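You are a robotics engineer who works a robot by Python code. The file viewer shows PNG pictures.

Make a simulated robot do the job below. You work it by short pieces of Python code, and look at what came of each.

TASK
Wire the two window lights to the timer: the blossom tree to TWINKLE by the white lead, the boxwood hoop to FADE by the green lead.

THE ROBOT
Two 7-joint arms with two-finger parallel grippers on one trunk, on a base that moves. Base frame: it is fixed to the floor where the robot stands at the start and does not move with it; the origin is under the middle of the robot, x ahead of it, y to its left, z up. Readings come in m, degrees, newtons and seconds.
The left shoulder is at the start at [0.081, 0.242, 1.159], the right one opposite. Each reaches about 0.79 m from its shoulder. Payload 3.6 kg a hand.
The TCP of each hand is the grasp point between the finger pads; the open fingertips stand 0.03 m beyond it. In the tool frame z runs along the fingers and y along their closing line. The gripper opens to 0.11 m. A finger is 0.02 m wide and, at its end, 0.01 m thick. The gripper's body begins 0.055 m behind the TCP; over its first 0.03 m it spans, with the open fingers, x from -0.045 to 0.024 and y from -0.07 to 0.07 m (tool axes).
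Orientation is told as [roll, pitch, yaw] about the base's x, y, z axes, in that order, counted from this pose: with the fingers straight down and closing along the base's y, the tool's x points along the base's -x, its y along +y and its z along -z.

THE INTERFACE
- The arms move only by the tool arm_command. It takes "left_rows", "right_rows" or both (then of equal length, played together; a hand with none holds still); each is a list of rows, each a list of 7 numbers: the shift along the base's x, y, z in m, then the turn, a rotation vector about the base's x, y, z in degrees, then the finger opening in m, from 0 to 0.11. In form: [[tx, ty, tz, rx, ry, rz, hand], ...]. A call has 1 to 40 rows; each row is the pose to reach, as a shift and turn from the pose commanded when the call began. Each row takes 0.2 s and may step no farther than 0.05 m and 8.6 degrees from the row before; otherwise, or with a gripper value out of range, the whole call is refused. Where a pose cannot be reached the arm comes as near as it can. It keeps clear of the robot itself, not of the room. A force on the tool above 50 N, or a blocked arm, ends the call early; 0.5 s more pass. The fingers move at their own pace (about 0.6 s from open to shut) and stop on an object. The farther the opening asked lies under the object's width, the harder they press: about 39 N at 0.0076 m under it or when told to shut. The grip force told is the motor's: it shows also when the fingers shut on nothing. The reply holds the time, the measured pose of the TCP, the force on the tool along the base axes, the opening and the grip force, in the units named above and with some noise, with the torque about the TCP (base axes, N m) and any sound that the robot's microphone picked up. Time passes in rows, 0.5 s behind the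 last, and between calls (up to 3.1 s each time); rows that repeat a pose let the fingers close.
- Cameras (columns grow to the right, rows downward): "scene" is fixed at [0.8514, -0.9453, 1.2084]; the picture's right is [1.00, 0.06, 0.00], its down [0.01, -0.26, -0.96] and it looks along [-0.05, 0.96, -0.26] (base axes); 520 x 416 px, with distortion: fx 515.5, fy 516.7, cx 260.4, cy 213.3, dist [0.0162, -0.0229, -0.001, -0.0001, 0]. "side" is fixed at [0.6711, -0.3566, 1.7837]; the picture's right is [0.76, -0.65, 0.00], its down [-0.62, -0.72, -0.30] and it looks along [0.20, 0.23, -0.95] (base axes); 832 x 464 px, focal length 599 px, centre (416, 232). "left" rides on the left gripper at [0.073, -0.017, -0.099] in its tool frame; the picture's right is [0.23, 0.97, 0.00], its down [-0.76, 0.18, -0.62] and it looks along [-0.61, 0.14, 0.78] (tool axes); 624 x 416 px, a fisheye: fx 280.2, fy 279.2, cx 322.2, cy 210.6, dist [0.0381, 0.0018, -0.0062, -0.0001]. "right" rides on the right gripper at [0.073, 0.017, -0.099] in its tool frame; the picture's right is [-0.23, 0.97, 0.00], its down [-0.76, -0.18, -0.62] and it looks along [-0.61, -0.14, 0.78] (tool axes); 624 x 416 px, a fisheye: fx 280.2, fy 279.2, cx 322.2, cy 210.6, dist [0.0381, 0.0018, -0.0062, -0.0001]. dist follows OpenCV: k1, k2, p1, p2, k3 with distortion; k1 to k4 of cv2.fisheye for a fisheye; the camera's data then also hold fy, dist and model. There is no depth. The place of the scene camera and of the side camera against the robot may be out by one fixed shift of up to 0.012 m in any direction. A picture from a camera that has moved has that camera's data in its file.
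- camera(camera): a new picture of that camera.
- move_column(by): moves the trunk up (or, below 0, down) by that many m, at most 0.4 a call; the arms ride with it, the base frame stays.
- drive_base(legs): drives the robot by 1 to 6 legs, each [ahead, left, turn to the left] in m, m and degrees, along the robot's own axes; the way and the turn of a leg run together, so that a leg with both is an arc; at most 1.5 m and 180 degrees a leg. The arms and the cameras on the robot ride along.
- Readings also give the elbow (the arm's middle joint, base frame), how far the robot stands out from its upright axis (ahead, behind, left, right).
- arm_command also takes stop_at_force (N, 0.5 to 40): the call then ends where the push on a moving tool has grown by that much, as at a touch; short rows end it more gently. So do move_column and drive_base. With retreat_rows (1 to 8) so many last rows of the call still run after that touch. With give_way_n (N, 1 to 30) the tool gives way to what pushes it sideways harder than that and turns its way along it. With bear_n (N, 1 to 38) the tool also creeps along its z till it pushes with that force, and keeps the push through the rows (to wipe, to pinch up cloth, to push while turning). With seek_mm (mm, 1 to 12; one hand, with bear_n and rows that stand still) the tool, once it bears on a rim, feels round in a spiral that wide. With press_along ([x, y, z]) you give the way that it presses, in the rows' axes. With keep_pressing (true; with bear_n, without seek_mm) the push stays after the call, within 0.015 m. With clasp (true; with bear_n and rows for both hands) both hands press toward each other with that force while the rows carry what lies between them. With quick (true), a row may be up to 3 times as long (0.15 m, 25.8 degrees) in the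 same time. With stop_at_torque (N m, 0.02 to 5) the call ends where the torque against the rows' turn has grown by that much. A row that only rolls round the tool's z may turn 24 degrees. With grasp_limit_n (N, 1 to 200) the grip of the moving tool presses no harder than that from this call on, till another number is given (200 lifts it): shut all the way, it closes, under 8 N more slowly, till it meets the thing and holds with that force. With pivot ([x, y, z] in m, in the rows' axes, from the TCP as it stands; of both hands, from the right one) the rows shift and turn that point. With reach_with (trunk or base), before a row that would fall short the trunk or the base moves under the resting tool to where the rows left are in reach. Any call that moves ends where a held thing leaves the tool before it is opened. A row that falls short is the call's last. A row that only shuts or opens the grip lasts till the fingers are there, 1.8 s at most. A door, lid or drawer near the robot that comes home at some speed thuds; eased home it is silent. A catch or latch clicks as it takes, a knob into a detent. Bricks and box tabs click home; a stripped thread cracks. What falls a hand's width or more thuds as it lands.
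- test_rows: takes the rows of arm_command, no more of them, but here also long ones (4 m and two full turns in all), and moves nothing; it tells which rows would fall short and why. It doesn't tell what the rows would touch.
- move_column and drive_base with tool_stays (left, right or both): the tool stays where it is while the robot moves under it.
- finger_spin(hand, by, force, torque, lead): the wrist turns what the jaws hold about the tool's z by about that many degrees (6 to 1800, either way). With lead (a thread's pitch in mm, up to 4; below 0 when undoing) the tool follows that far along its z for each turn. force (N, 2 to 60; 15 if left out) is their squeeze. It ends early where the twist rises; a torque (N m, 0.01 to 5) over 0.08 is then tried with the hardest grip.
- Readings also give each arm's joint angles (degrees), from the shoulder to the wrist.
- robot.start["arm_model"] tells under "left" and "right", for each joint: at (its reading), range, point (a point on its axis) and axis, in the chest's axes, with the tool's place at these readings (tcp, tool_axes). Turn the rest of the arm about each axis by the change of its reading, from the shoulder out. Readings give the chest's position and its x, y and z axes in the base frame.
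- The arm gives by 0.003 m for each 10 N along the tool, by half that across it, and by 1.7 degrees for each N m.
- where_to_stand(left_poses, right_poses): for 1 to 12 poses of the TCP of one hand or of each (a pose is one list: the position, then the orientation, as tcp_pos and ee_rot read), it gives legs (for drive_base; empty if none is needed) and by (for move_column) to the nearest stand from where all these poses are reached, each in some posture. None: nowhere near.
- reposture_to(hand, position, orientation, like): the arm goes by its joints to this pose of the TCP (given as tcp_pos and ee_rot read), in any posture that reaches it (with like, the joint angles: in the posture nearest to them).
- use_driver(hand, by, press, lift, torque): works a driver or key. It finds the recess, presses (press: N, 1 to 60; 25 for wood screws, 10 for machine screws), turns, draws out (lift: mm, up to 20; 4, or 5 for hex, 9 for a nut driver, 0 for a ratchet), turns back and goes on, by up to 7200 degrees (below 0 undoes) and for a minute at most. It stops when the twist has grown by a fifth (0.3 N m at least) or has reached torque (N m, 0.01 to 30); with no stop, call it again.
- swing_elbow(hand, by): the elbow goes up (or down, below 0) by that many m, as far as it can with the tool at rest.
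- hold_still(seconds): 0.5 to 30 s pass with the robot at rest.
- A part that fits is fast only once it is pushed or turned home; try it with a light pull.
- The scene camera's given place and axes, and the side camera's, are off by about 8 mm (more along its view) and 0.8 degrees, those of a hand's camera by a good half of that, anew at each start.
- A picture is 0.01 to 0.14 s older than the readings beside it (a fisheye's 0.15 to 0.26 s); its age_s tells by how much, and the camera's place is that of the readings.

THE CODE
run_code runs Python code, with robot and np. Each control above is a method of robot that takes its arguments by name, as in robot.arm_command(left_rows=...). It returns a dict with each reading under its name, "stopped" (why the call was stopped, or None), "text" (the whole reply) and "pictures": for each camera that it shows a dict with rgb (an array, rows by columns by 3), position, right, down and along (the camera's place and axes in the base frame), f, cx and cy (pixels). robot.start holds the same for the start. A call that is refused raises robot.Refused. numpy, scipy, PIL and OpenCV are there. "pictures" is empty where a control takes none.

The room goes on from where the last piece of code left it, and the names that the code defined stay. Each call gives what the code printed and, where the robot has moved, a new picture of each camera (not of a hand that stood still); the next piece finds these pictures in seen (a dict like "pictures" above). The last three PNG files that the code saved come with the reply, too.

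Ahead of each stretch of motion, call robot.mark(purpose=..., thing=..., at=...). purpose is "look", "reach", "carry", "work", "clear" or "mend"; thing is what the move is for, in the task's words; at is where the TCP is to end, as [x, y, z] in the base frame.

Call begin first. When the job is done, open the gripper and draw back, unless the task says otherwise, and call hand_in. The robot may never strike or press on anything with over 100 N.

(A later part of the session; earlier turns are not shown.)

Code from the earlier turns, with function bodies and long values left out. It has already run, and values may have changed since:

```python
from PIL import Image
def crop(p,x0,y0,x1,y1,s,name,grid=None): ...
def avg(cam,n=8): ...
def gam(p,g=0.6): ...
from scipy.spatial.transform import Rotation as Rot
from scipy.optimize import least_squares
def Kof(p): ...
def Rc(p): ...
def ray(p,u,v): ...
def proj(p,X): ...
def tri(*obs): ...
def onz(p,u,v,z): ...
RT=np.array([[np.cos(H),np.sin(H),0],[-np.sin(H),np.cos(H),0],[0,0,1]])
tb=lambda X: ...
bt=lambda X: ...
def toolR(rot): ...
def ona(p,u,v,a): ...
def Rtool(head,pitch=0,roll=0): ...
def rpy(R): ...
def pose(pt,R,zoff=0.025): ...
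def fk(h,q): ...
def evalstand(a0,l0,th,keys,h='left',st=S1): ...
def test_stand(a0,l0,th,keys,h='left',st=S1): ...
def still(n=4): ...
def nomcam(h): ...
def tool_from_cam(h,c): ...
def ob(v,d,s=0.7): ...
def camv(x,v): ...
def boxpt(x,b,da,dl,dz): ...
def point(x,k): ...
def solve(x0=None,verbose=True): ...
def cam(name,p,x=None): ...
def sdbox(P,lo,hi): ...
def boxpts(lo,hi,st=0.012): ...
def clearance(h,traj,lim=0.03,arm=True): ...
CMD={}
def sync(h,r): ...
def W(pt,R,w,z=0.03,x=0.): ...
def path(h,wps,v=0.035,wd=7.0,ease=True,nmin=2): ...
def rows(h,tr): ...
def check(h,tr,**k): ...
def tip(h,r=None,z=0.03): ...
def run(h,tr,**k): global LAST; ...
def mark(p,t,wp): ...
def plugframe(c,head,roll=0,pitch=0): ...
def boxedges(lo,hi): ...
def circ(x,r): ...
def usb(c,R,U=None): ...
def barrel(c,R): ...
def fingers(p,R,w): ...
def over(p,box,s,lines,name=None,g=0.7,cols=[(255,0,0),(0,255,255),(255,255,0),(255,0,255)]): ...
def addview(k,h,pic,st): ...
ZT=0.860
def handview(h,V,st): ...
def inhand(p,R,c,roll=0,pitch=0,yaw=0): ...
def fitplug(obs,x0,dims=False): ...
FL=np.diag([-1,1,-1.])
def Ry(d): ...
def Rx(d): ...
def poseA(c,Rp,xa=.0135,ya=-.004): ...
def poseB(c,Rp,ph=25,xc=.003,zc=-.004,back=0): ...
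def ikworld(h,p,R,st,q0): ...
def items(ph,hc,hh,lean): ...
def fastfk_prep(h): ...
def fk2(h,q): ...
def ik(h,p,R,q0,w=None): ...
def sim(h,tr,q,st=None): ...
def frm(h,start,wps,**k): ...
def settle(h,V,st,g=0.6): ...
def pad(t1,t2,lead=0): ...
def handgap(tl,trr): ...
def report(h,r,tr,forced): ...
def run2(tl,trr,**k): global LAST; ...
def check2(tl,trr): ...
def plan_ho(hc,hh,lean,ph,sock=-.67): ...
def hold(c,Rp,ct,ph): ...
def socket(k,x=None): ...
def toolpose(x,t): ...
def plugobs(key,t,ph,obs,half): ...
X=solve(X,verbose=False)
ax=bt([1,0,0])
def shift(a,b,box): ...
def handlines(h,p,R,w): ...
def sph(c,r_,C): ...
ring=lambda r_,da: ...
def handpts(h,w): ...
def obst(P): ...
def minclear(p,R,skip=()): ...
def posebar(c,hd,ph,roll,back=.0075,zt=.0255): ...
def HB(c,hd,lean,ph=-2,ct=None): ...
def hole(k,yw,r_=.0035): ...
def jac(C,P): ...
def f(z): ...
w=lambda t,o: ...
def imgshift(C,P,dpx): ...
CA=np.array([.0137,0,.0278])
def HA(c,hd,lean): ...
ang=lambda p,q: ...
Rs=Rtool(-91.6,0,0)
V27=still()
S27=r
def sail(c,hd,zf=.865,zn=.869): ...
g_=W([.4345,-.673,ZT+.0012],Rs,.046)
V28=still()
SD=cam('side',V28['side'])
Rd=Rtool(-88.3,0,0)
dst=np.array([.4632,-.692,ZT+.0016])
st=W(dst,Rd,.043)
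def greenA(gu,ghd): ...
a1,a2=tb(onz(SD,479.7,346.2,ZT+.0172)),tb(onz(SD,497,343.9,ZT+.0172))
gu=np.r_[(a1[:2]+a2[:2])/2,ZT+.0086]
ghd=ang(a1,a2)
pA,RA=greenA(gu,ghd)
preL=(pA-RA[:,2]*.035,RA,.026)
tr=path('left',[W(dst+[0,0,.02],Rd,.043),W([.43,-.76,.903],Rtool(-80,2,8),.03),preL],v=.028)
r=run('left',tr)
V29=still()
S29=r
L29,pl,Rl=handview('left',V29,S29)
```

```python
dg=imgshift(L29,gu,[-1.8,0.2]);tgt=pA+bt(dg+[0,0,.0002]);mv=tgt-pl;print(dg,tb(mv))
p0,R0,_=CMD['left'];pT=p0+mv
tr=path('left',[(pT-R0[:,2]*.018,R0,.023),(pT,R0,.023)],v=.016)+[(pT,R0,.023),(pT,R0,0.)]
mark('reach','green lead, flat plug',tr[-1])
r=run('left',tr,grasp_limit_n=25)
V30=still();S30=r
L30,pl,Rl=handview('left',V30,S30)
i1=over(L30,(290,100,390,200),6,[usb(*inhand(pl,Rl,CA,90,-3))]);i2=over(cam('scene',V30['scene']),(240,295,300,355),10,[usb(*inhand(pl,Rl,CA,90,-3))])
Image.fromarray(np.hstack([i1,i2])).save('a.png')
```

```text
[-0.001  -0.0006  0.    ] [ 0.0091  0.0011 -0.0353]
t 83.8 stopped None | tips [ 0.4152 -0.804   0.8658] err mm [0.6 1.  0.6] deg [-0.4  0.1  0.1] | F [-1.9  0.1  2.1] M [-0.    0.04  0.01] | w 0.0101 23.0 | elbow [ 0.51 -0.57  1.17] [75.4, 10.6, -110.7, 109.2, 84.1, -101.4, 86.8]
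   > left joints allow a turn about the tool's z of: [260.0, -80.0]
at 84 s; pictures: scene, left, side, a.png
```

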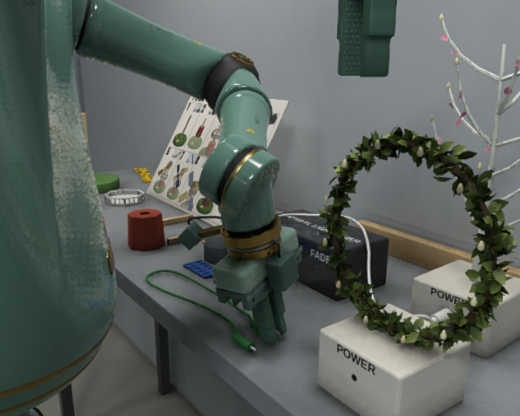

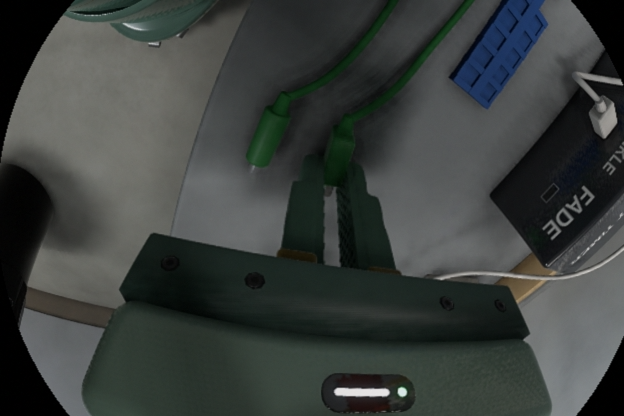

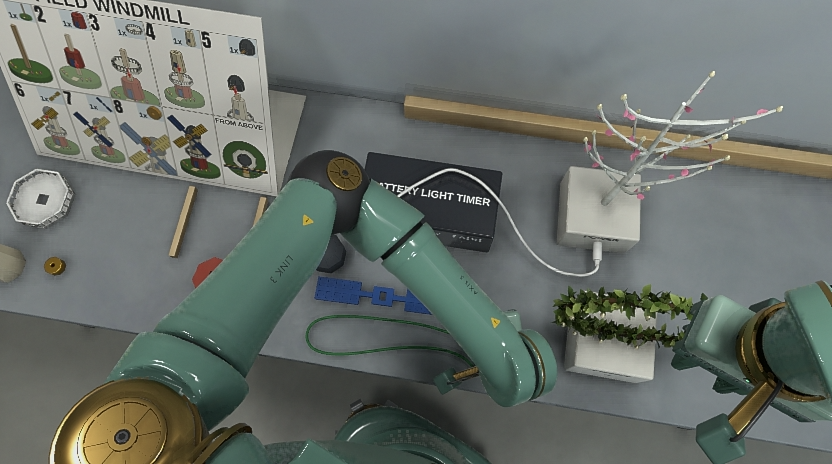

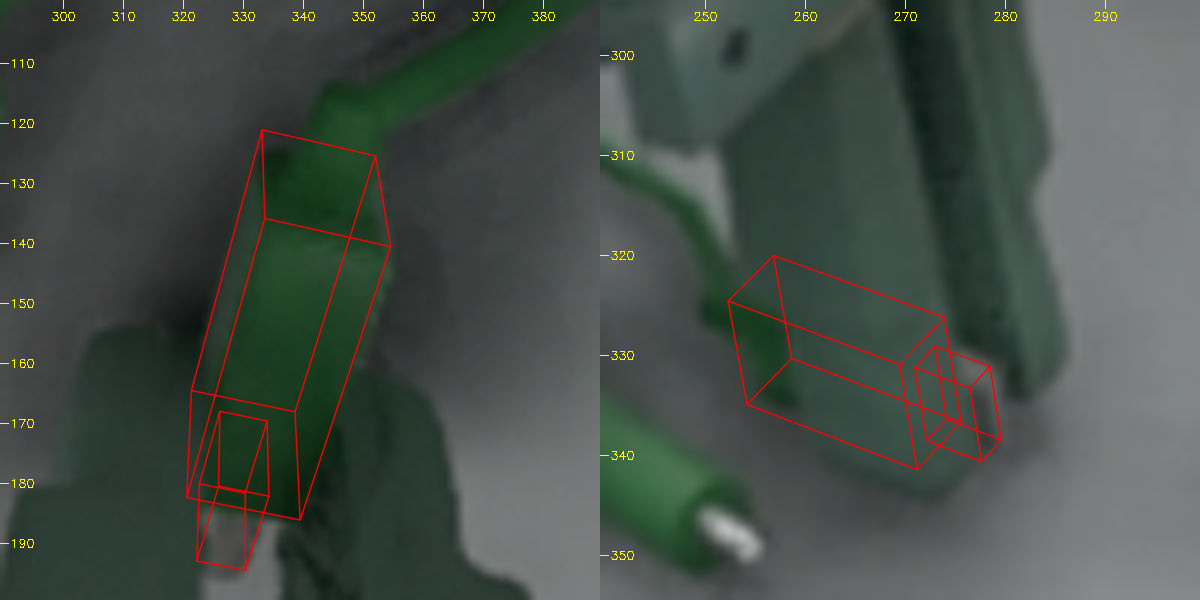

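```python
settle('left',V30,S30,g=.5);settle('right',V30,S30,g=.5)
CA=np.array([.0133,0,.0262])
def plan_g(hc,hh,lean,ph):
    ho=plugframe(hc,hh,90-lean)
    RA=RT.T@ho[1]@Rx(-90)@Ry(-3)@FL;A_=(bt(ho[0])-RA@CA,RA,0.)
    Bp=(*poseB(*ho,ph,xc=.0015,back=.03),.032);B_=(*poseB(*ho,ph,xc=.0015),.032)
    tl=path('left',[HA([.408,-.782,.90],-70,6),HA([.43,-.745,.965],-48,-20),A_],v=.025,wd=6.5)
    trr=path('right',[W([.41,-.87,1.17],Rtool(-22,5,5),.032),(*poseB(*ho,ph,back=.09),.032),Bp],v=.03)
    trr=[tuple(CMD['right'])]*max(0,len(tl)+2-len(trr))+trr
    tl2,tr2=pad(tl,trr+frm('right',Bp,[B_]))
    tl3=tl2+frm('left',A_,[(A_[0]-A_[1][:,2]*.04,A_[1],.03)]);tr3=tr2+[B_]*(len(tl3)-len(tr2))
    tr3+=frm('right',B_,[(*poseB(*plugframe([.52,-.7365,.898],0),ph),0),(*poseB(*plugframe([.546,-.7365,.898],0),ph),0)]);tl3,tr3=pad(tl3,tr3)
    return ho,A_,Bp,B_,tl,trr,tl3,tr3
for hc,ph in[([.508,-.69,.99],22),([.515,-.69,.99],27),([.52,-.69,.99],31)]:
    ho,A_,Bp,B_,tl,trr,tl3,tr3=plan_g(hc,-25,63,ph)
    print(ph,len(tl3),robot.test_rows(left_rows=rows('left',tl3),right_rows=rows('right',tr3))['text']);clearance('right',tr3);clearance('left',tl3);print(handgap(*pad(tl,trr)))
```

```text
offset mm [1.1 0.9 0.3] deg [-0.21  0.19  0.11]
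offset mm [-0.9 -1.   0. ] deg [0.12 0.06 0.23]
22 33 every row is in reach
model joints [  91.  -14. -123.   80. -131.   64. -110.] elbow [ 0.36 -0.96  1.25]
clearance {('finger', 'table'): (0.0265, 30), ('finger', 'timer'): (0.009, 32), ('forearm', 'hoop'): (0.0236, 32)}
model joints [ 50.  69. -67. 103. 155. -63.  16.] elbow [ 0.42 -0.27  1.19]
clearance {('finger', 'table'): (0.0164, 0), ('body', 'hoop'): (0.0213, 0)}
(np.float64(0.0126), 'finger', 'finger', 17)
27 33 every row is in reach
model joints [  93.  -15. -126.   84. -138.   62.  -99.] elbow [ 0.36 -0.96  1.25]
clearance {('finger', 'table'): (0.0249, 30), ('finger', 'timer'): (0.009, 32), ('forearm', 'hoop'): (0.0274, 32)}
model joints [ 50.  68. -67. 102. 155. -64.  16.] elbow [ 0.43 -0.28  1.19]
clearance {('finger', 'table'): (0.0164, 0), ('body', 'hoop'): (0.0213, 0)}
(np.float64(0.0146), 'finger', 'finger', 17)
31 33 every row is in reach
model joints [  94.  -16. -130.   86. -143.   61.  -91.] elbow [ 0.36 -0.95  1.26]
clearance {('finger', 'table'): (0.0237, 32), ('finger', 'timer'): (0.009, 32)}
model joints [ 51.  68. -67. 100. 156. -65.  17.] elbow [ 0.43 -0.28  1.19]
clearance {('finger', 'table'): (0.0164, 0), ('body', 'hoop'): (0.0213, 0)}
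(np.float64(0.0162), 'finger', 'finger', 17)
at 84 s; pictures: scene, side
```

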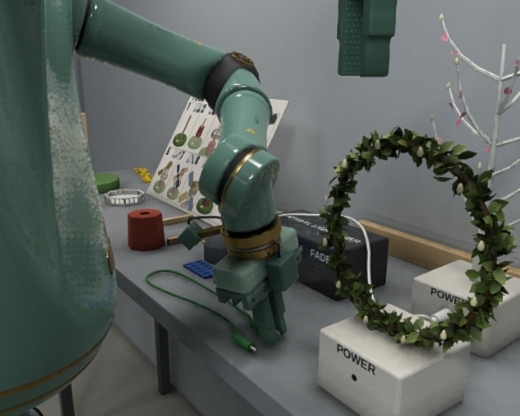

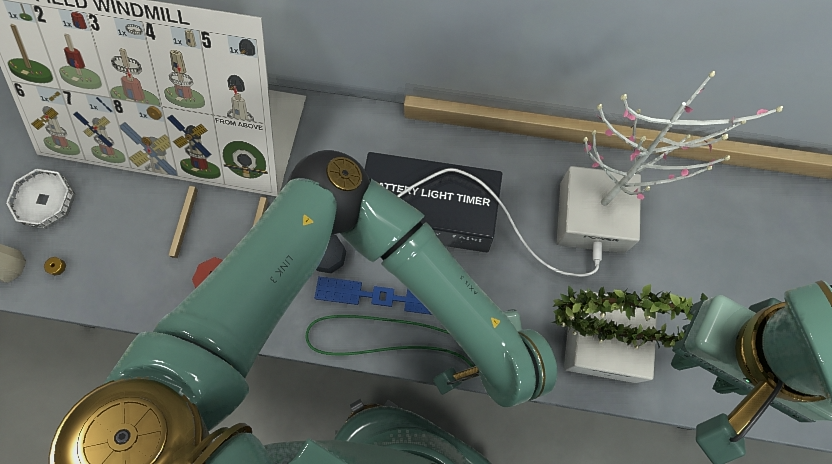

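```python
PH=27
ho,A_,Bp,B_,tl,trr,tl3,tr3=plan_g([.515,-.69,.99],-25,63,PH)
mark('carry','green lead, flat plug (hand-over to the right hand)',A_)
r=run2(tl,trr)
V31=still();S31=r
L31,pl,Rl=handview('left',V31,S31);R31,pr_,Rr=handview('right',V31,S31)
pg=inhand(pl,Rl,CA,90,-3)
i1=over(R31,(250,90,400,230),5,[usb(*pg),fingers(pr_,Rr,.032)],g=.6)
i2=over(L31,(260,90,410,230),5,[usb(*pg),fingers(pr_,Rr,.032)],g=.6)
Image.fromarray(np.hstack([i1,i2])).save('a.png')
```

```text
t 88.0 stopped None
left tips [ 0.5269 -0.698   0.9906] err mm [0.7 0.3 1.9] deg [-0.1  0.2  0.4] | F [-0.7 -0.1 -0.4] M [-0.01 -0.    0.03] | w 0.0101 23.2 | elbow [ 0.43 -0.29  1.17] [49.9, 64.1, -68.8, 103.3, 149.4, -57.4, 17.7]
right tips [ 0.4915 -0.688   1.0065] err mm [-1.   0.5  0.3] deg [-0.1 -0.1  0.2] | F [-0.3  0.8  0.1] M [ 0.02 -0.03 -0.01] | w 0.0316 0.0 | elbow [ 0.35 -1.    1.28] [95.6, -6.2, -109.2, 109.1, -158.3, 80.3, -62.6]
   > left joints allow a turn about the tool's z of: [260.0, -170.0]
   > right joints allow a turn about the tool's z of: [240.0, -150.0]
at 88 s; pictures: scene, right, left, side, a.png
```

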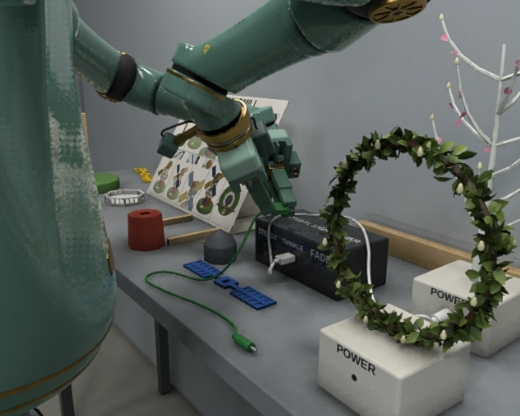

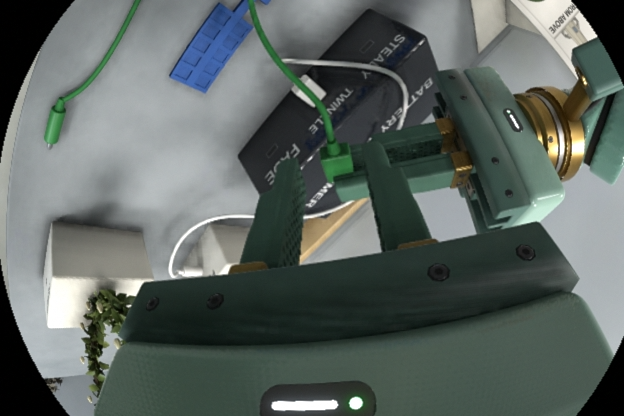

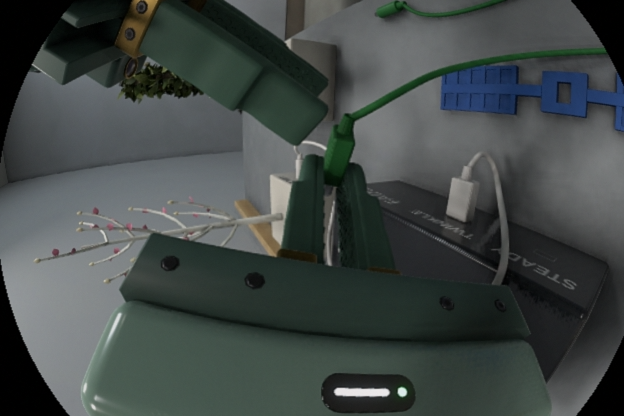

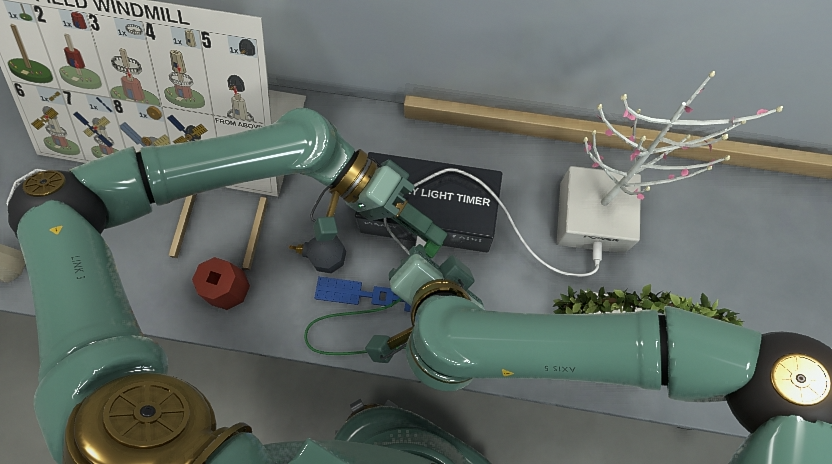

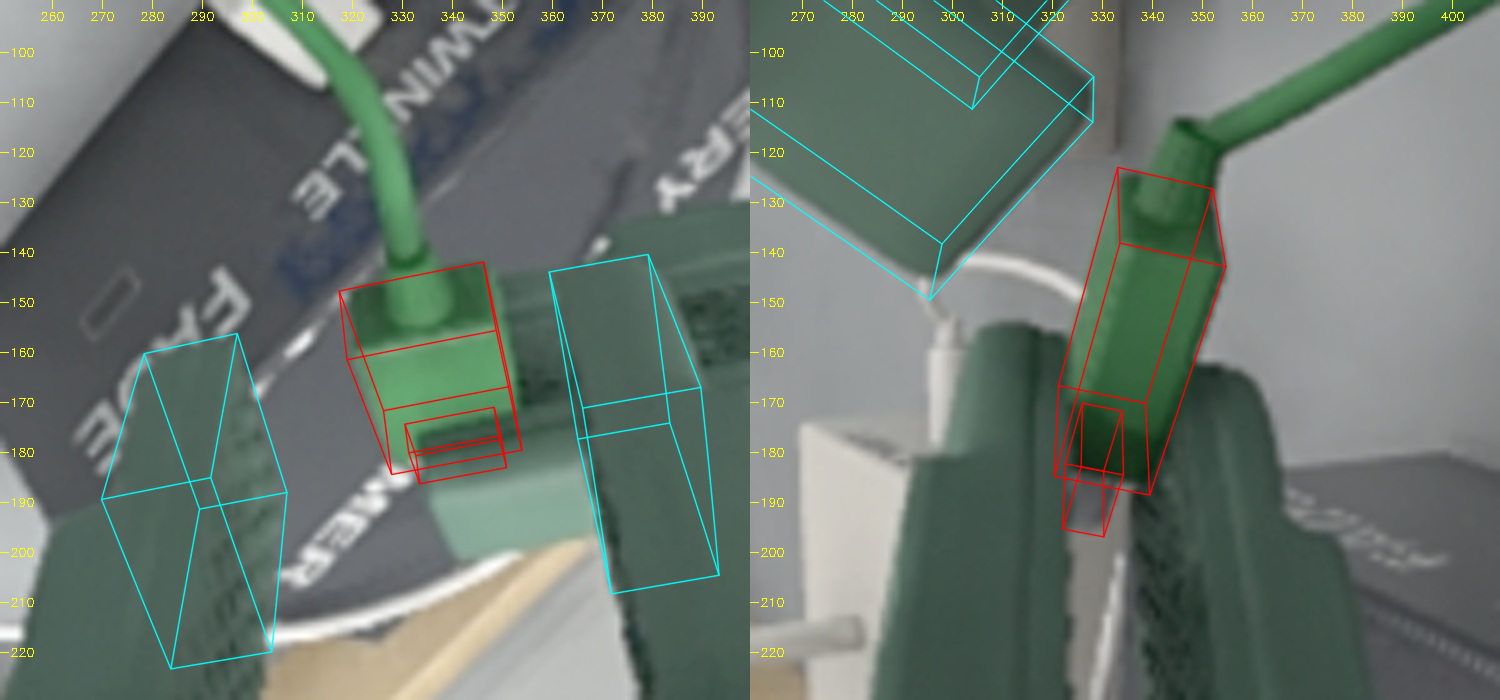

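```python
pB,RB=poseB(*pg,PH,xc=.0025,zc=-.0045)
d=pB-pr_+Rr[:,1]*.0008;print('move in tool axes',Rr.T@d,Rot.from_matrix(RB@Rr.T).as_rotvec(degrees=True))
pB=CMD['right'][0]+d;RB=CMD['right'][1]
tr=path('right',[(pB,RB,.028)],v=.012)+[(pB,RB,0.0)]
mark('reach','green lead, flat plug (hand-over to the right hand)',tr[-1])
r=run('right',tr)
print(tb(r['left_wrist_force']),r['left_grip_width'])
V32=still();S32=r
L32,pl,Rl=handview('left',V32,S32);R32,pr_,Rr=handview('right',V32,S32)
pg=inhand(pl,Rl,CA,90,-3)
i1=over(R32,(250,110,400,250),5,[usb(*pg)],g=.6)
i2=over(L32,(260,90,410,230),5,[usb(*pg),fingers(pr_,Rr,.017)],g=.6)
Image.fromarray(np.hstack([i1,i2])).save('a.png')
print('plug in right tool',Rr.T@(bt(pg[0])-pr_))
```

```text
move in tool axes [-0.0026  0.0017  0.0295] [-0.2857  0.0336  0.0806]
t 89.9 stopped None | tips [ 0.5125 -0.6834  0.9833] err mm [ 0.4 -0.  -1.3] deg [-0.1  0.   0.3] | F [ 0.5 -0.3  1.8] M [-0.01 -0.03  0.  ] | w 0.017 39.4 | elbow [ 0.36 -0.99  1.26] [92.5, -7.7, -110.7, 102.7, -158.4, 76.6, -63.9]
   > right joints allow a turn about the tool's z of: [240.0, -140.0]
[-0.7926  0.1477 -1.4   ] 0.0101
plug in right tool [-0.0093 -0.0012  0.0234]
at 90 s; pictures: scene, right, side, a.png
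```

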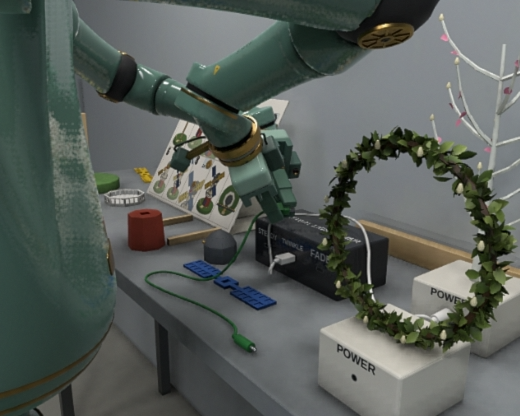

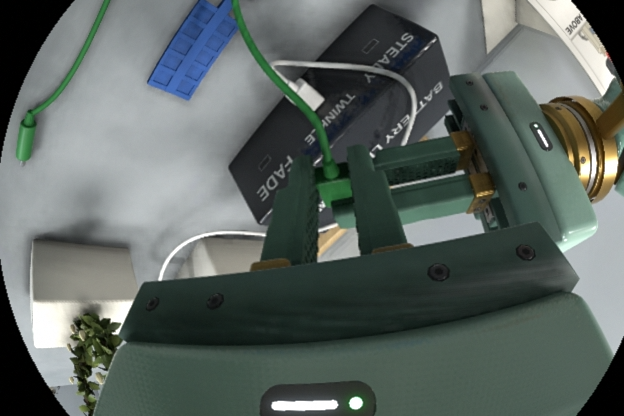

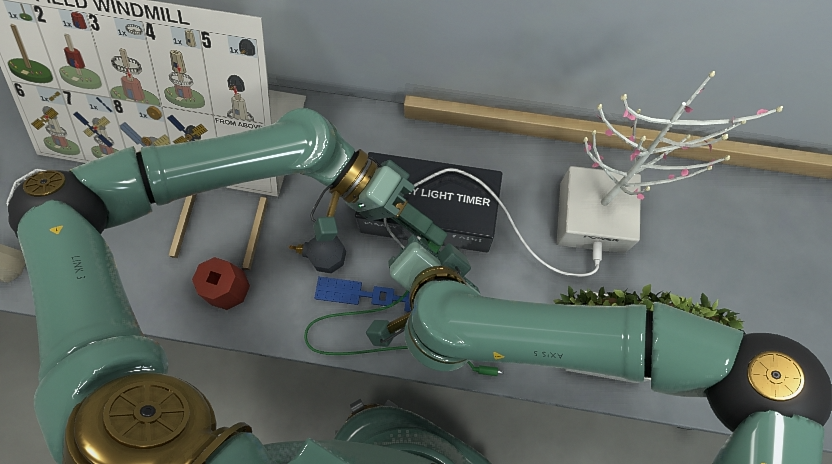

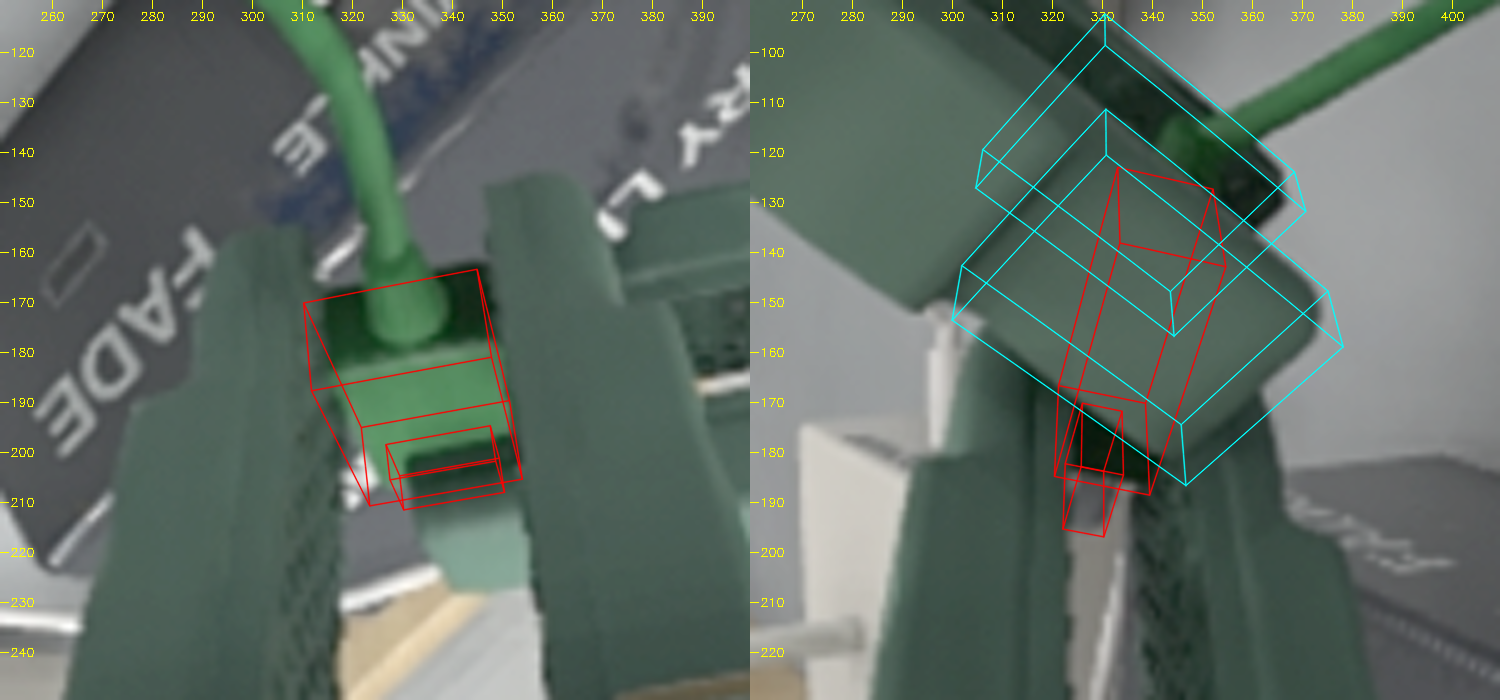

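```python
CT=np.array([-.0092,0,.0253])
settle('right',V32,S32);settle('left',V32,S32)
pA,RA,_=CMD['left'];sk=tb(point(X,'s_fa'));print(sk)
lh=W([.635,-.70,1.02],Rtool(-68,0,0),.028)
tl=[(pA,RA,.024)]+frm('left',(pA,RA,.024),[(pA-RA[:,2]*.03,RA,.026),W([.585,-.67,1.025],Rtool(-42,0,-32),.028),lh],v=.025)
pre=(*hold(*plugframe([sk[0]-.0221-.010,sk[1],sk[2]+.0003],0),CT,PH),0)
trr=[tuple(CMD['right'])]*4+path('right',[(*hold(*plugframe([.507,-.728,.945],-8,8),CT,PH),0),pre],v=.018,wd=5)
a_,b_=pad(tl,trr);print(robot.test_rows(left_rows=rows('left',a_),right_rows=rows('right',b_))['text']);clearance('left',a_);clearance('right',b_);print(handgap(a_[4:],b_[4:]))
mark('carry','green lead, flat plug to FADE',pre)
r=run2(tl,trr)
V33=still();S33=r
R33,pr_,Rr=handview('right',V33,S33);L33,pl,Rl=handview('left',V33,S33)
pg=inhand(pr_,Rr,CT,0,-PH);print(pg)
i1=over(R33,(295,145,375,245),8,[usb(*pg),socket('s_fa')],g=.5);i2=crop(gam(V33['right'],.5),295,145,375,245,8,'a.png',10)
Image.fromarray(np.hstack([i1,i2])).save('a.png')
u,v=proj(L33,bt(pg[0]))[0].astype(int);bx=(u-35,max(v-35,0),u+45,max(v-35,0)+80)
i1=over(L33,bx,8,[usb(*pg),socket('s_fa')]);i2=crop(gam(V33['left'],.5),*bx,8,'b.png',10)
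Image.fromarray(np.hstack([i1,i2])).save('b.png')
over(cam('scene',V33['scene']),(275,235,345,295),14,[usb(*pg),socket('s_fa')],'c.png',g=.55)
```

```text
offset mm [ 0.9  0.3 -1.4] deg [-0.12  0.16  0.15]
offset mm [ 0.3 -0.3  1.4] deg [-0.17  0.18  0.32]
[ 0.558  -0.7365  0.8975]
every row is in reach
model joints [  85.   38.  -83.   91.  119. -111.   42.] elbow [ 0.53 -0.43  1.24]
clearance {}
model joints [  92.  -13. -125.   89. -143.   66.  -97.] elbow [ 0.36 -0.97  1.25]
clearance {('finger', 'table'): (0.0249, 15), ('finger', 'timer'): (0.0292, 12), ('forearm', 'hoop'): (0.0298, 15)}
(np.float64(0.0345), 'finger', 'finger', 0)
t 93.9 stopped None
left tips [ 0.6362 -0.7025  1.0197] err mm [ 1.3 -2.4 -0.3] deg [-0.1  0.1  0.3] | F [0.8 1.1 0.5] M [ 0.02 -0.01  0.01] | w 0.027 0.1 | elbow [ 0.53 -0.44  1.24] [84.8, 38.3, -83.0, 91.6, 118.5, -110.8, 42.3]
right tips [ 0.5201 -0.7362  0.8911] err mm [0.3 0.3 1.7] deg [ 0.   0.2 -0. ] | F [0.1 0.2 1. ] M [-0.    0.06 -0.02] | w 0.017 38.5 | elbow [ 0.36 -0.97  1.25] [92.9, -13.2, -125.2, 89.7, -142.1, 65.7, -96.9]
   > left joints allow a turn about the tool's z of: [240.0, -140.0]
   > right joints allow a turn about the tool's z of: [290.0, -90.0]
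(array([ 0.5262, -0.7366,  0.9007]), array([[ 1.    , -0.0019,  0.0024],
       [ 0.0019,  1.    ,  0.0018],
       [-0.0024, -0.0018,  1.    ]]))
at 94 s; pictures: scene, right, left, side, a.png, b.png, c.png
```

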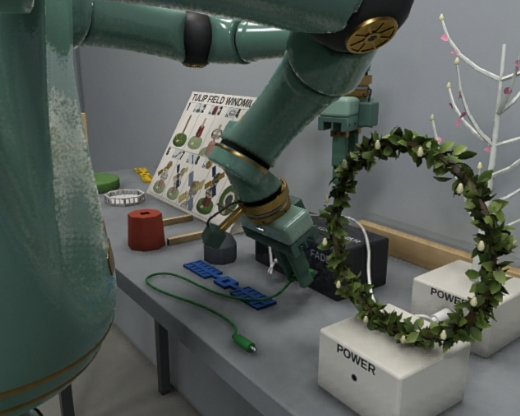

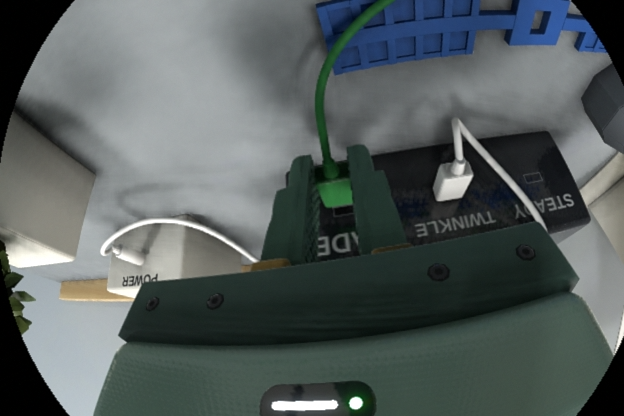

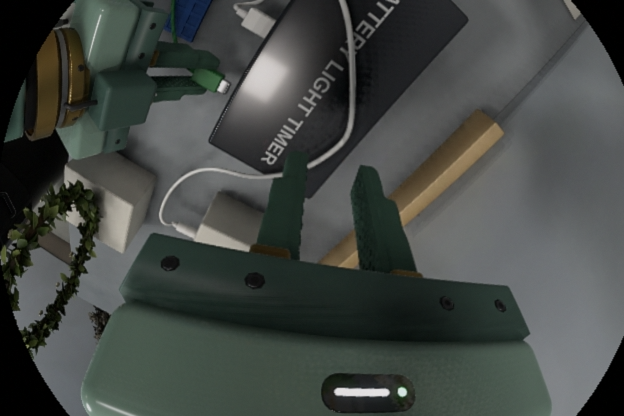

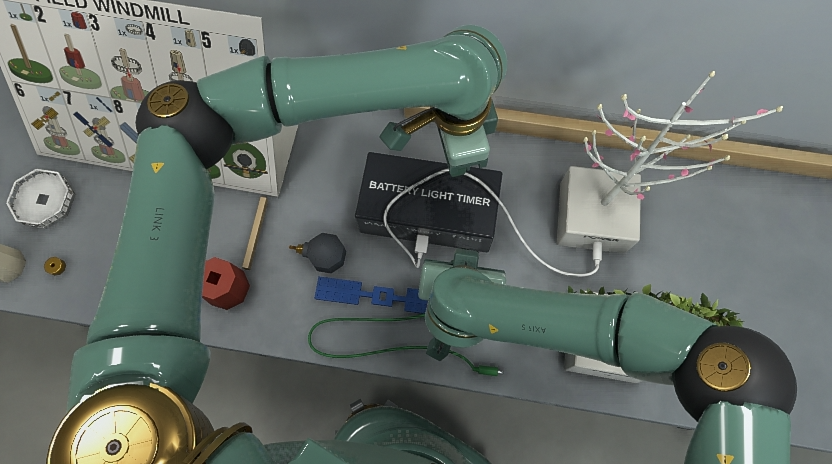

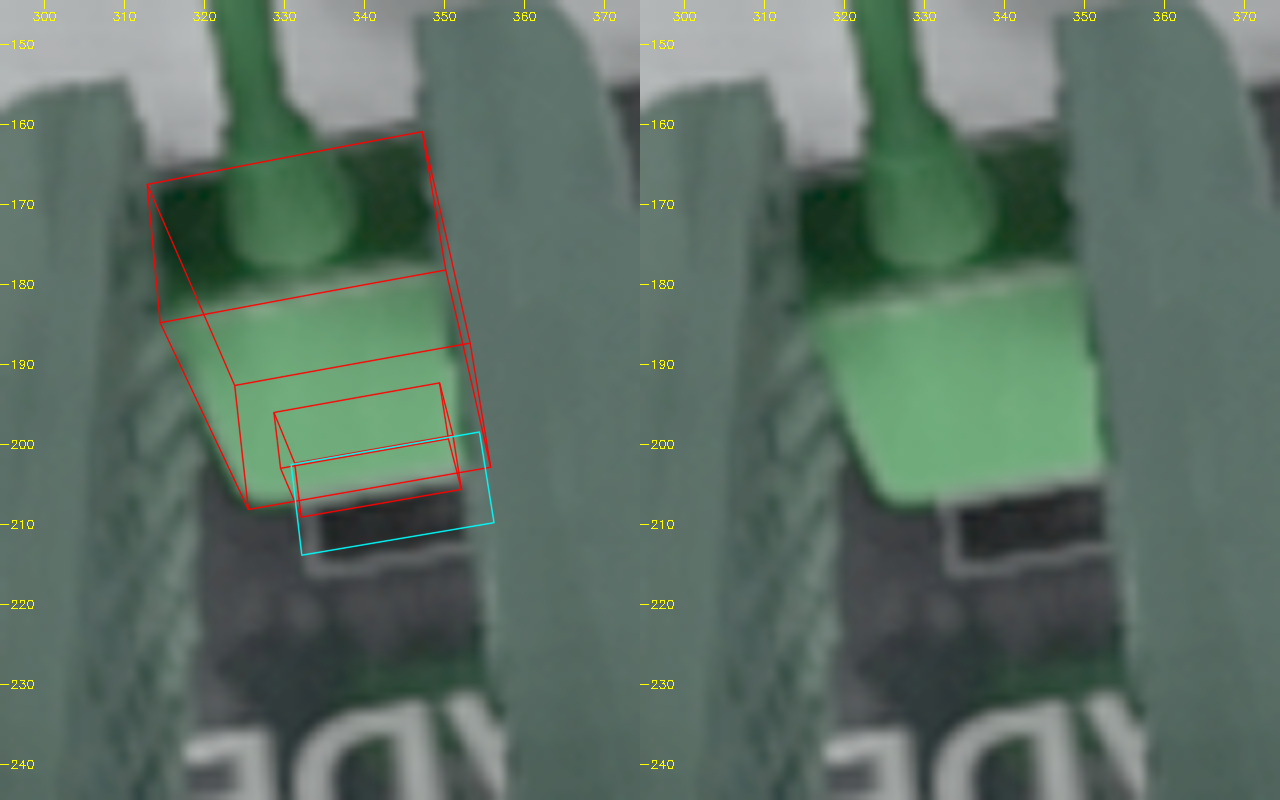

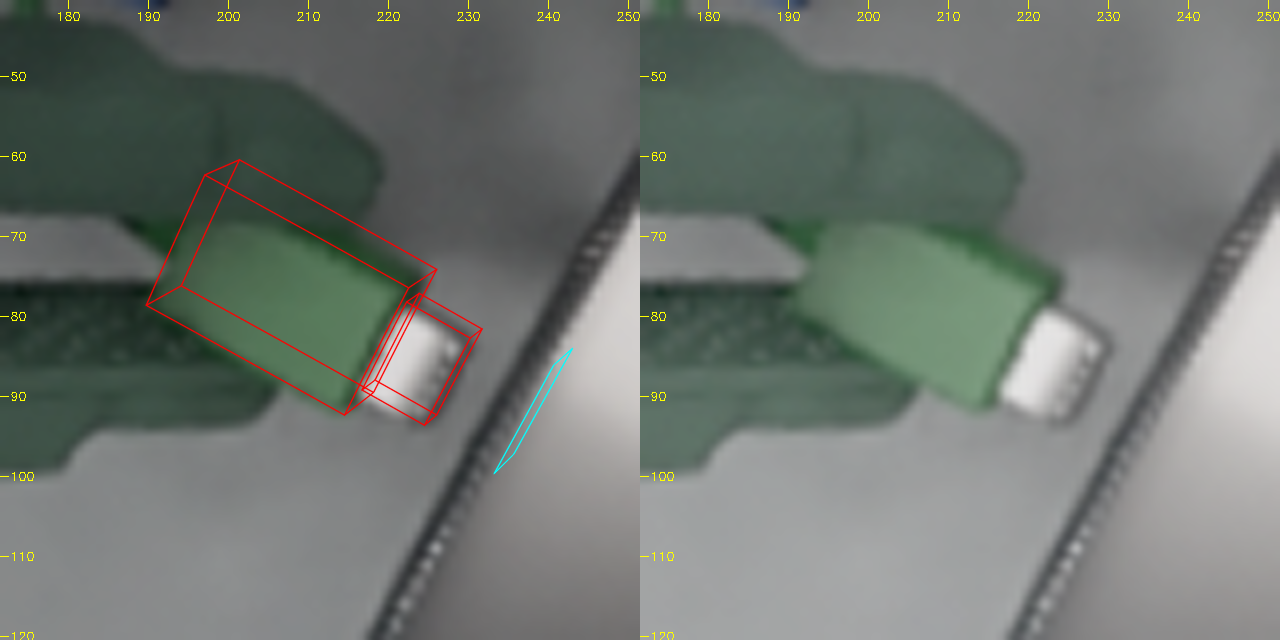

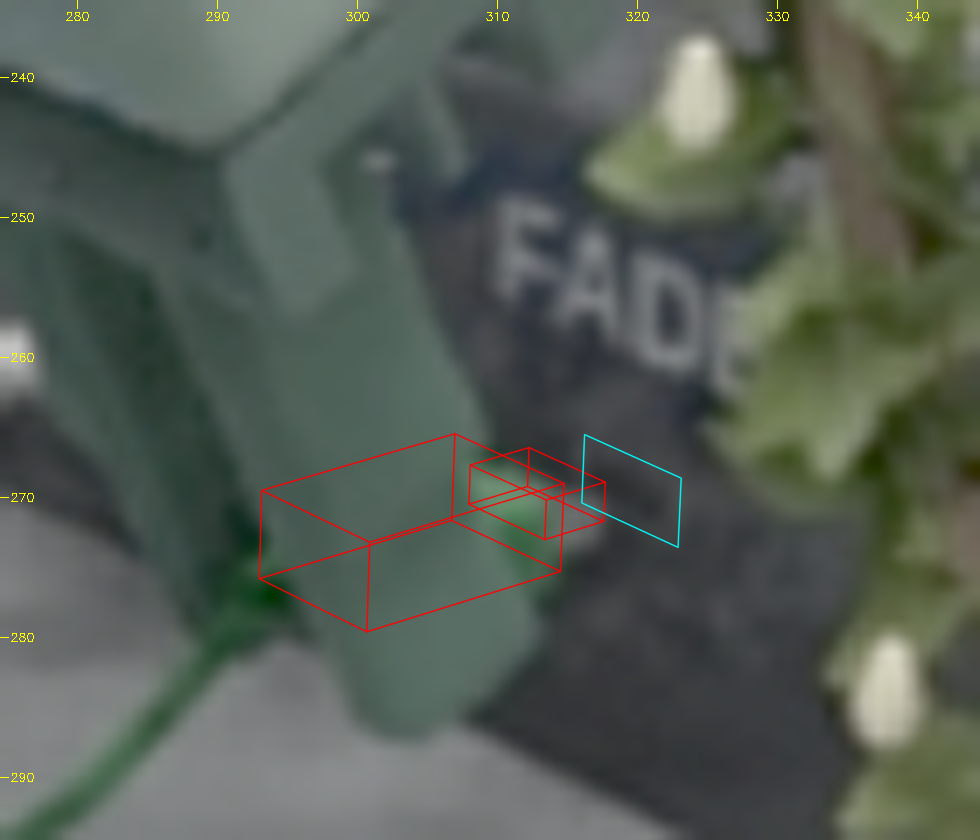

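```python
SC=cam('scene',V33['scene']);ax_=np.array([1.,0,0])
tipP=pg[0]+pg[1][:,0]*.0221;rayd=pg[0]-tb(R33['position']);rayd/=np.linalg.norm(rayd)
print(jac(R33,sk),jac(SC,tipP),jac(L33,tipP))
def f(z):
    d,t=z[:3],z[3];dp=d+rayd*t
    return np.r_[(-jac(R33,sk)@d-[0.6,3.9])/.5,(jac(L33,tipP)@dp-[-1.0,0.])/1.5,(jac(SC,tipP)@dp-[-.6,1.6])/.6,d/1.8,t/1.2]
rs=least_squares(f,np.zeros(4));print(rs.x,rs.fun.round(1),np.sqrt(np.diag(np.linalg.inv(rs.jac.T@rs.jac))))
tipT=tipP+(rs.x[:3]+rayd*rs.x[3])/1000;d=sk-tipT;print(d)
```

```text
[[ 0.2117  1.5664  0.197 ]
 [ 0.6607 -0.268   1.4204]] [[ 0.4919 -0.4519  0.0246]
 [-0.1496 -0.2078 -0.6198]] [[ 0.9221  0.4765 -0.3359]
 [ 0.5279 -0.9011  0.272 ]]
[-1.107  -0.0171 -2.138  -0.0203] [ 0.2 -0.3  0.4 -0.8  0.  -0.2 -0.6 -0.  -1.2 -0. ] [1.0493 0.3015 0.577  1.0319]
[ 0.0109  0.0001 -0.001 ]
at 94 s; pictures: none, as the robot has not moved
```

```python
p0,R0,_=CMD['right'];lat=bt([0,.0003,-.0003])
steps=[.003,.006,.008]+list(np.arange(.0095,d[0]+.0085+.0041,.0012))
tr=[(p0+lat+ax*s,R0,0.) for s in steps]
mark('work','green lead, flat plug into FADE',tr[-1])
r=run('right',tr,stop_at_force=16)
V34=still();S34=r
print('timer',shift(V33['side'],V34['side'],(355,195,385,225)))
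i1=crop(gam(V34['right'],.5),285,135,385,255,6,'a.png',10);i2=crop(gam(V34['left'],.6),185,45,265,135,8,'a.png',10)
Image.fromarray(np.hstack([i1,i2])).save('a.png')
```

```text
t 97.2 stopped None | tips [ 0.5375 -0.7371  0.8906] err mm [-4.8 -0.7  1.5] deg [-0.4  0.5 -0.2] | F [-10.7  -1.8  -0.1] M [-0.02  0.18 -0.09] | w 0.017 39.8 | elbow [ 0.36 -0.96  1.25] [92.1, -14.1, -124.7, 84.2, -138.3, 63.8, -101.3]
   > right joints allow a turn about the tool's z of: [300.0, -80.0]
   > heard: snap
timer (array([-0.04, -0.15], dtype=float32), 0.982)
at 97 s; pictures: scene, right, side, a.png
```

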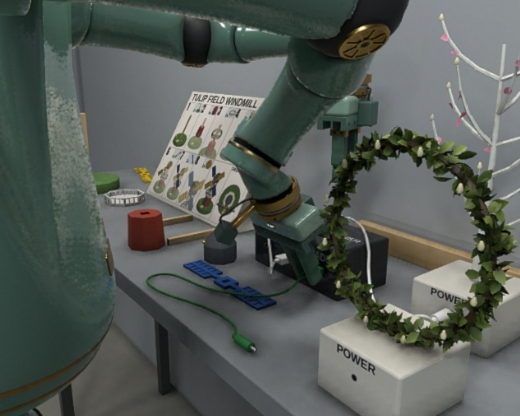

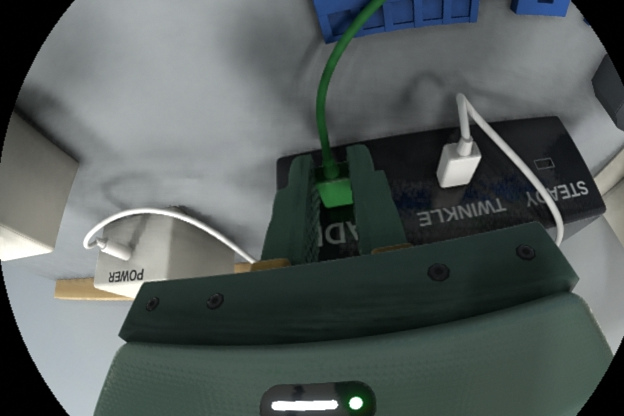

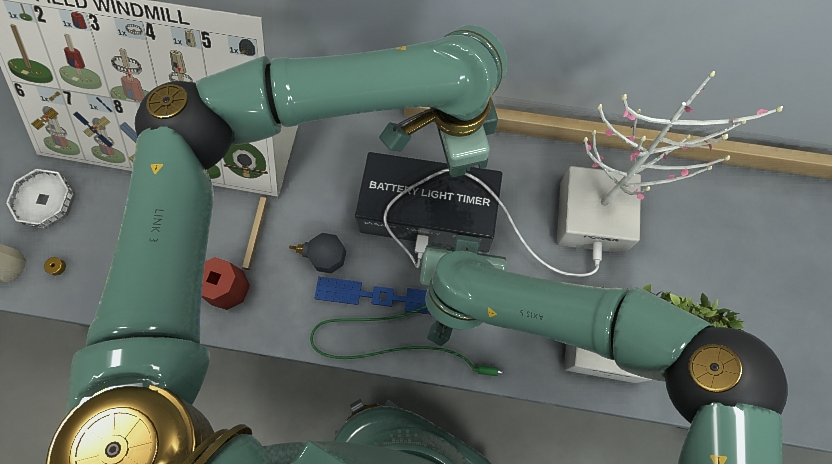

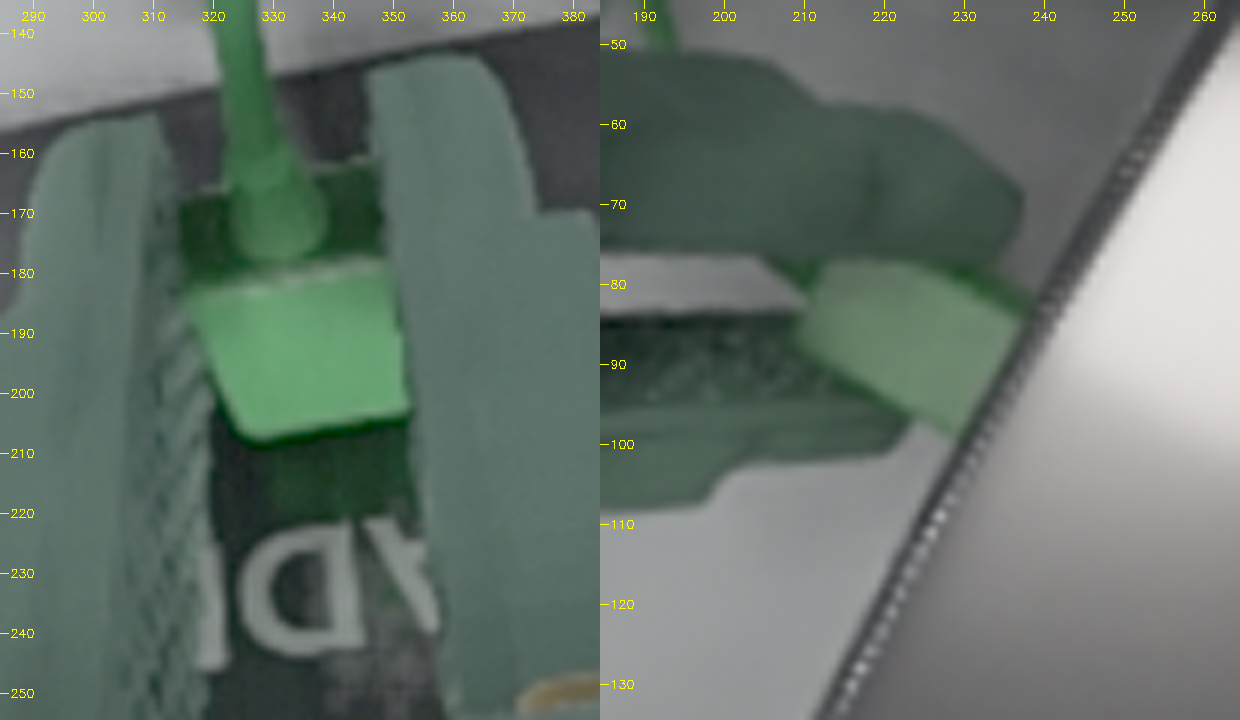

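```python
p0,R0,_=CMD['right']
tr=[(p0-ax*s,R0,0.) for s in(.0025,.0044,.0053,.0053,.0053)]
mark('work','green lead, light pull at FADE',tr[-1])
r=run('right',tr)
V35=still();S35=r
i1=crop(gam(V35['right'],.5),285,135,385,255,6,'a.png',10);i2=crop(gam(V35['left'],.6),185,45,265,135,8,'a.png',10)
Image.fromarray(np.hstack([i1,i2])).save('a.png')
crop(V35['side'],440,335,520,390,12,'b.png',10)
```

```text
t 98.3 stopped None | tips [ 0.5376 -0.737   0.8903] err mm [ 0.4 -0.8  1.2] deg [-0.2  0.1  0. ] | F [-1.9 -0.2  1.5] M [-0.03 -0.03 -0.06] | w 0.017 38.9 | elbow [ 0.36 -0.96  1.24] [91.2, -13.4, -124.0, 84.7, -140.4, 64.8, -101.5]
   > right joints allow a turn about the tool's z of: [290.0, -80.0]
at 98 s; pictures: scene, side, a.png, b.png
```

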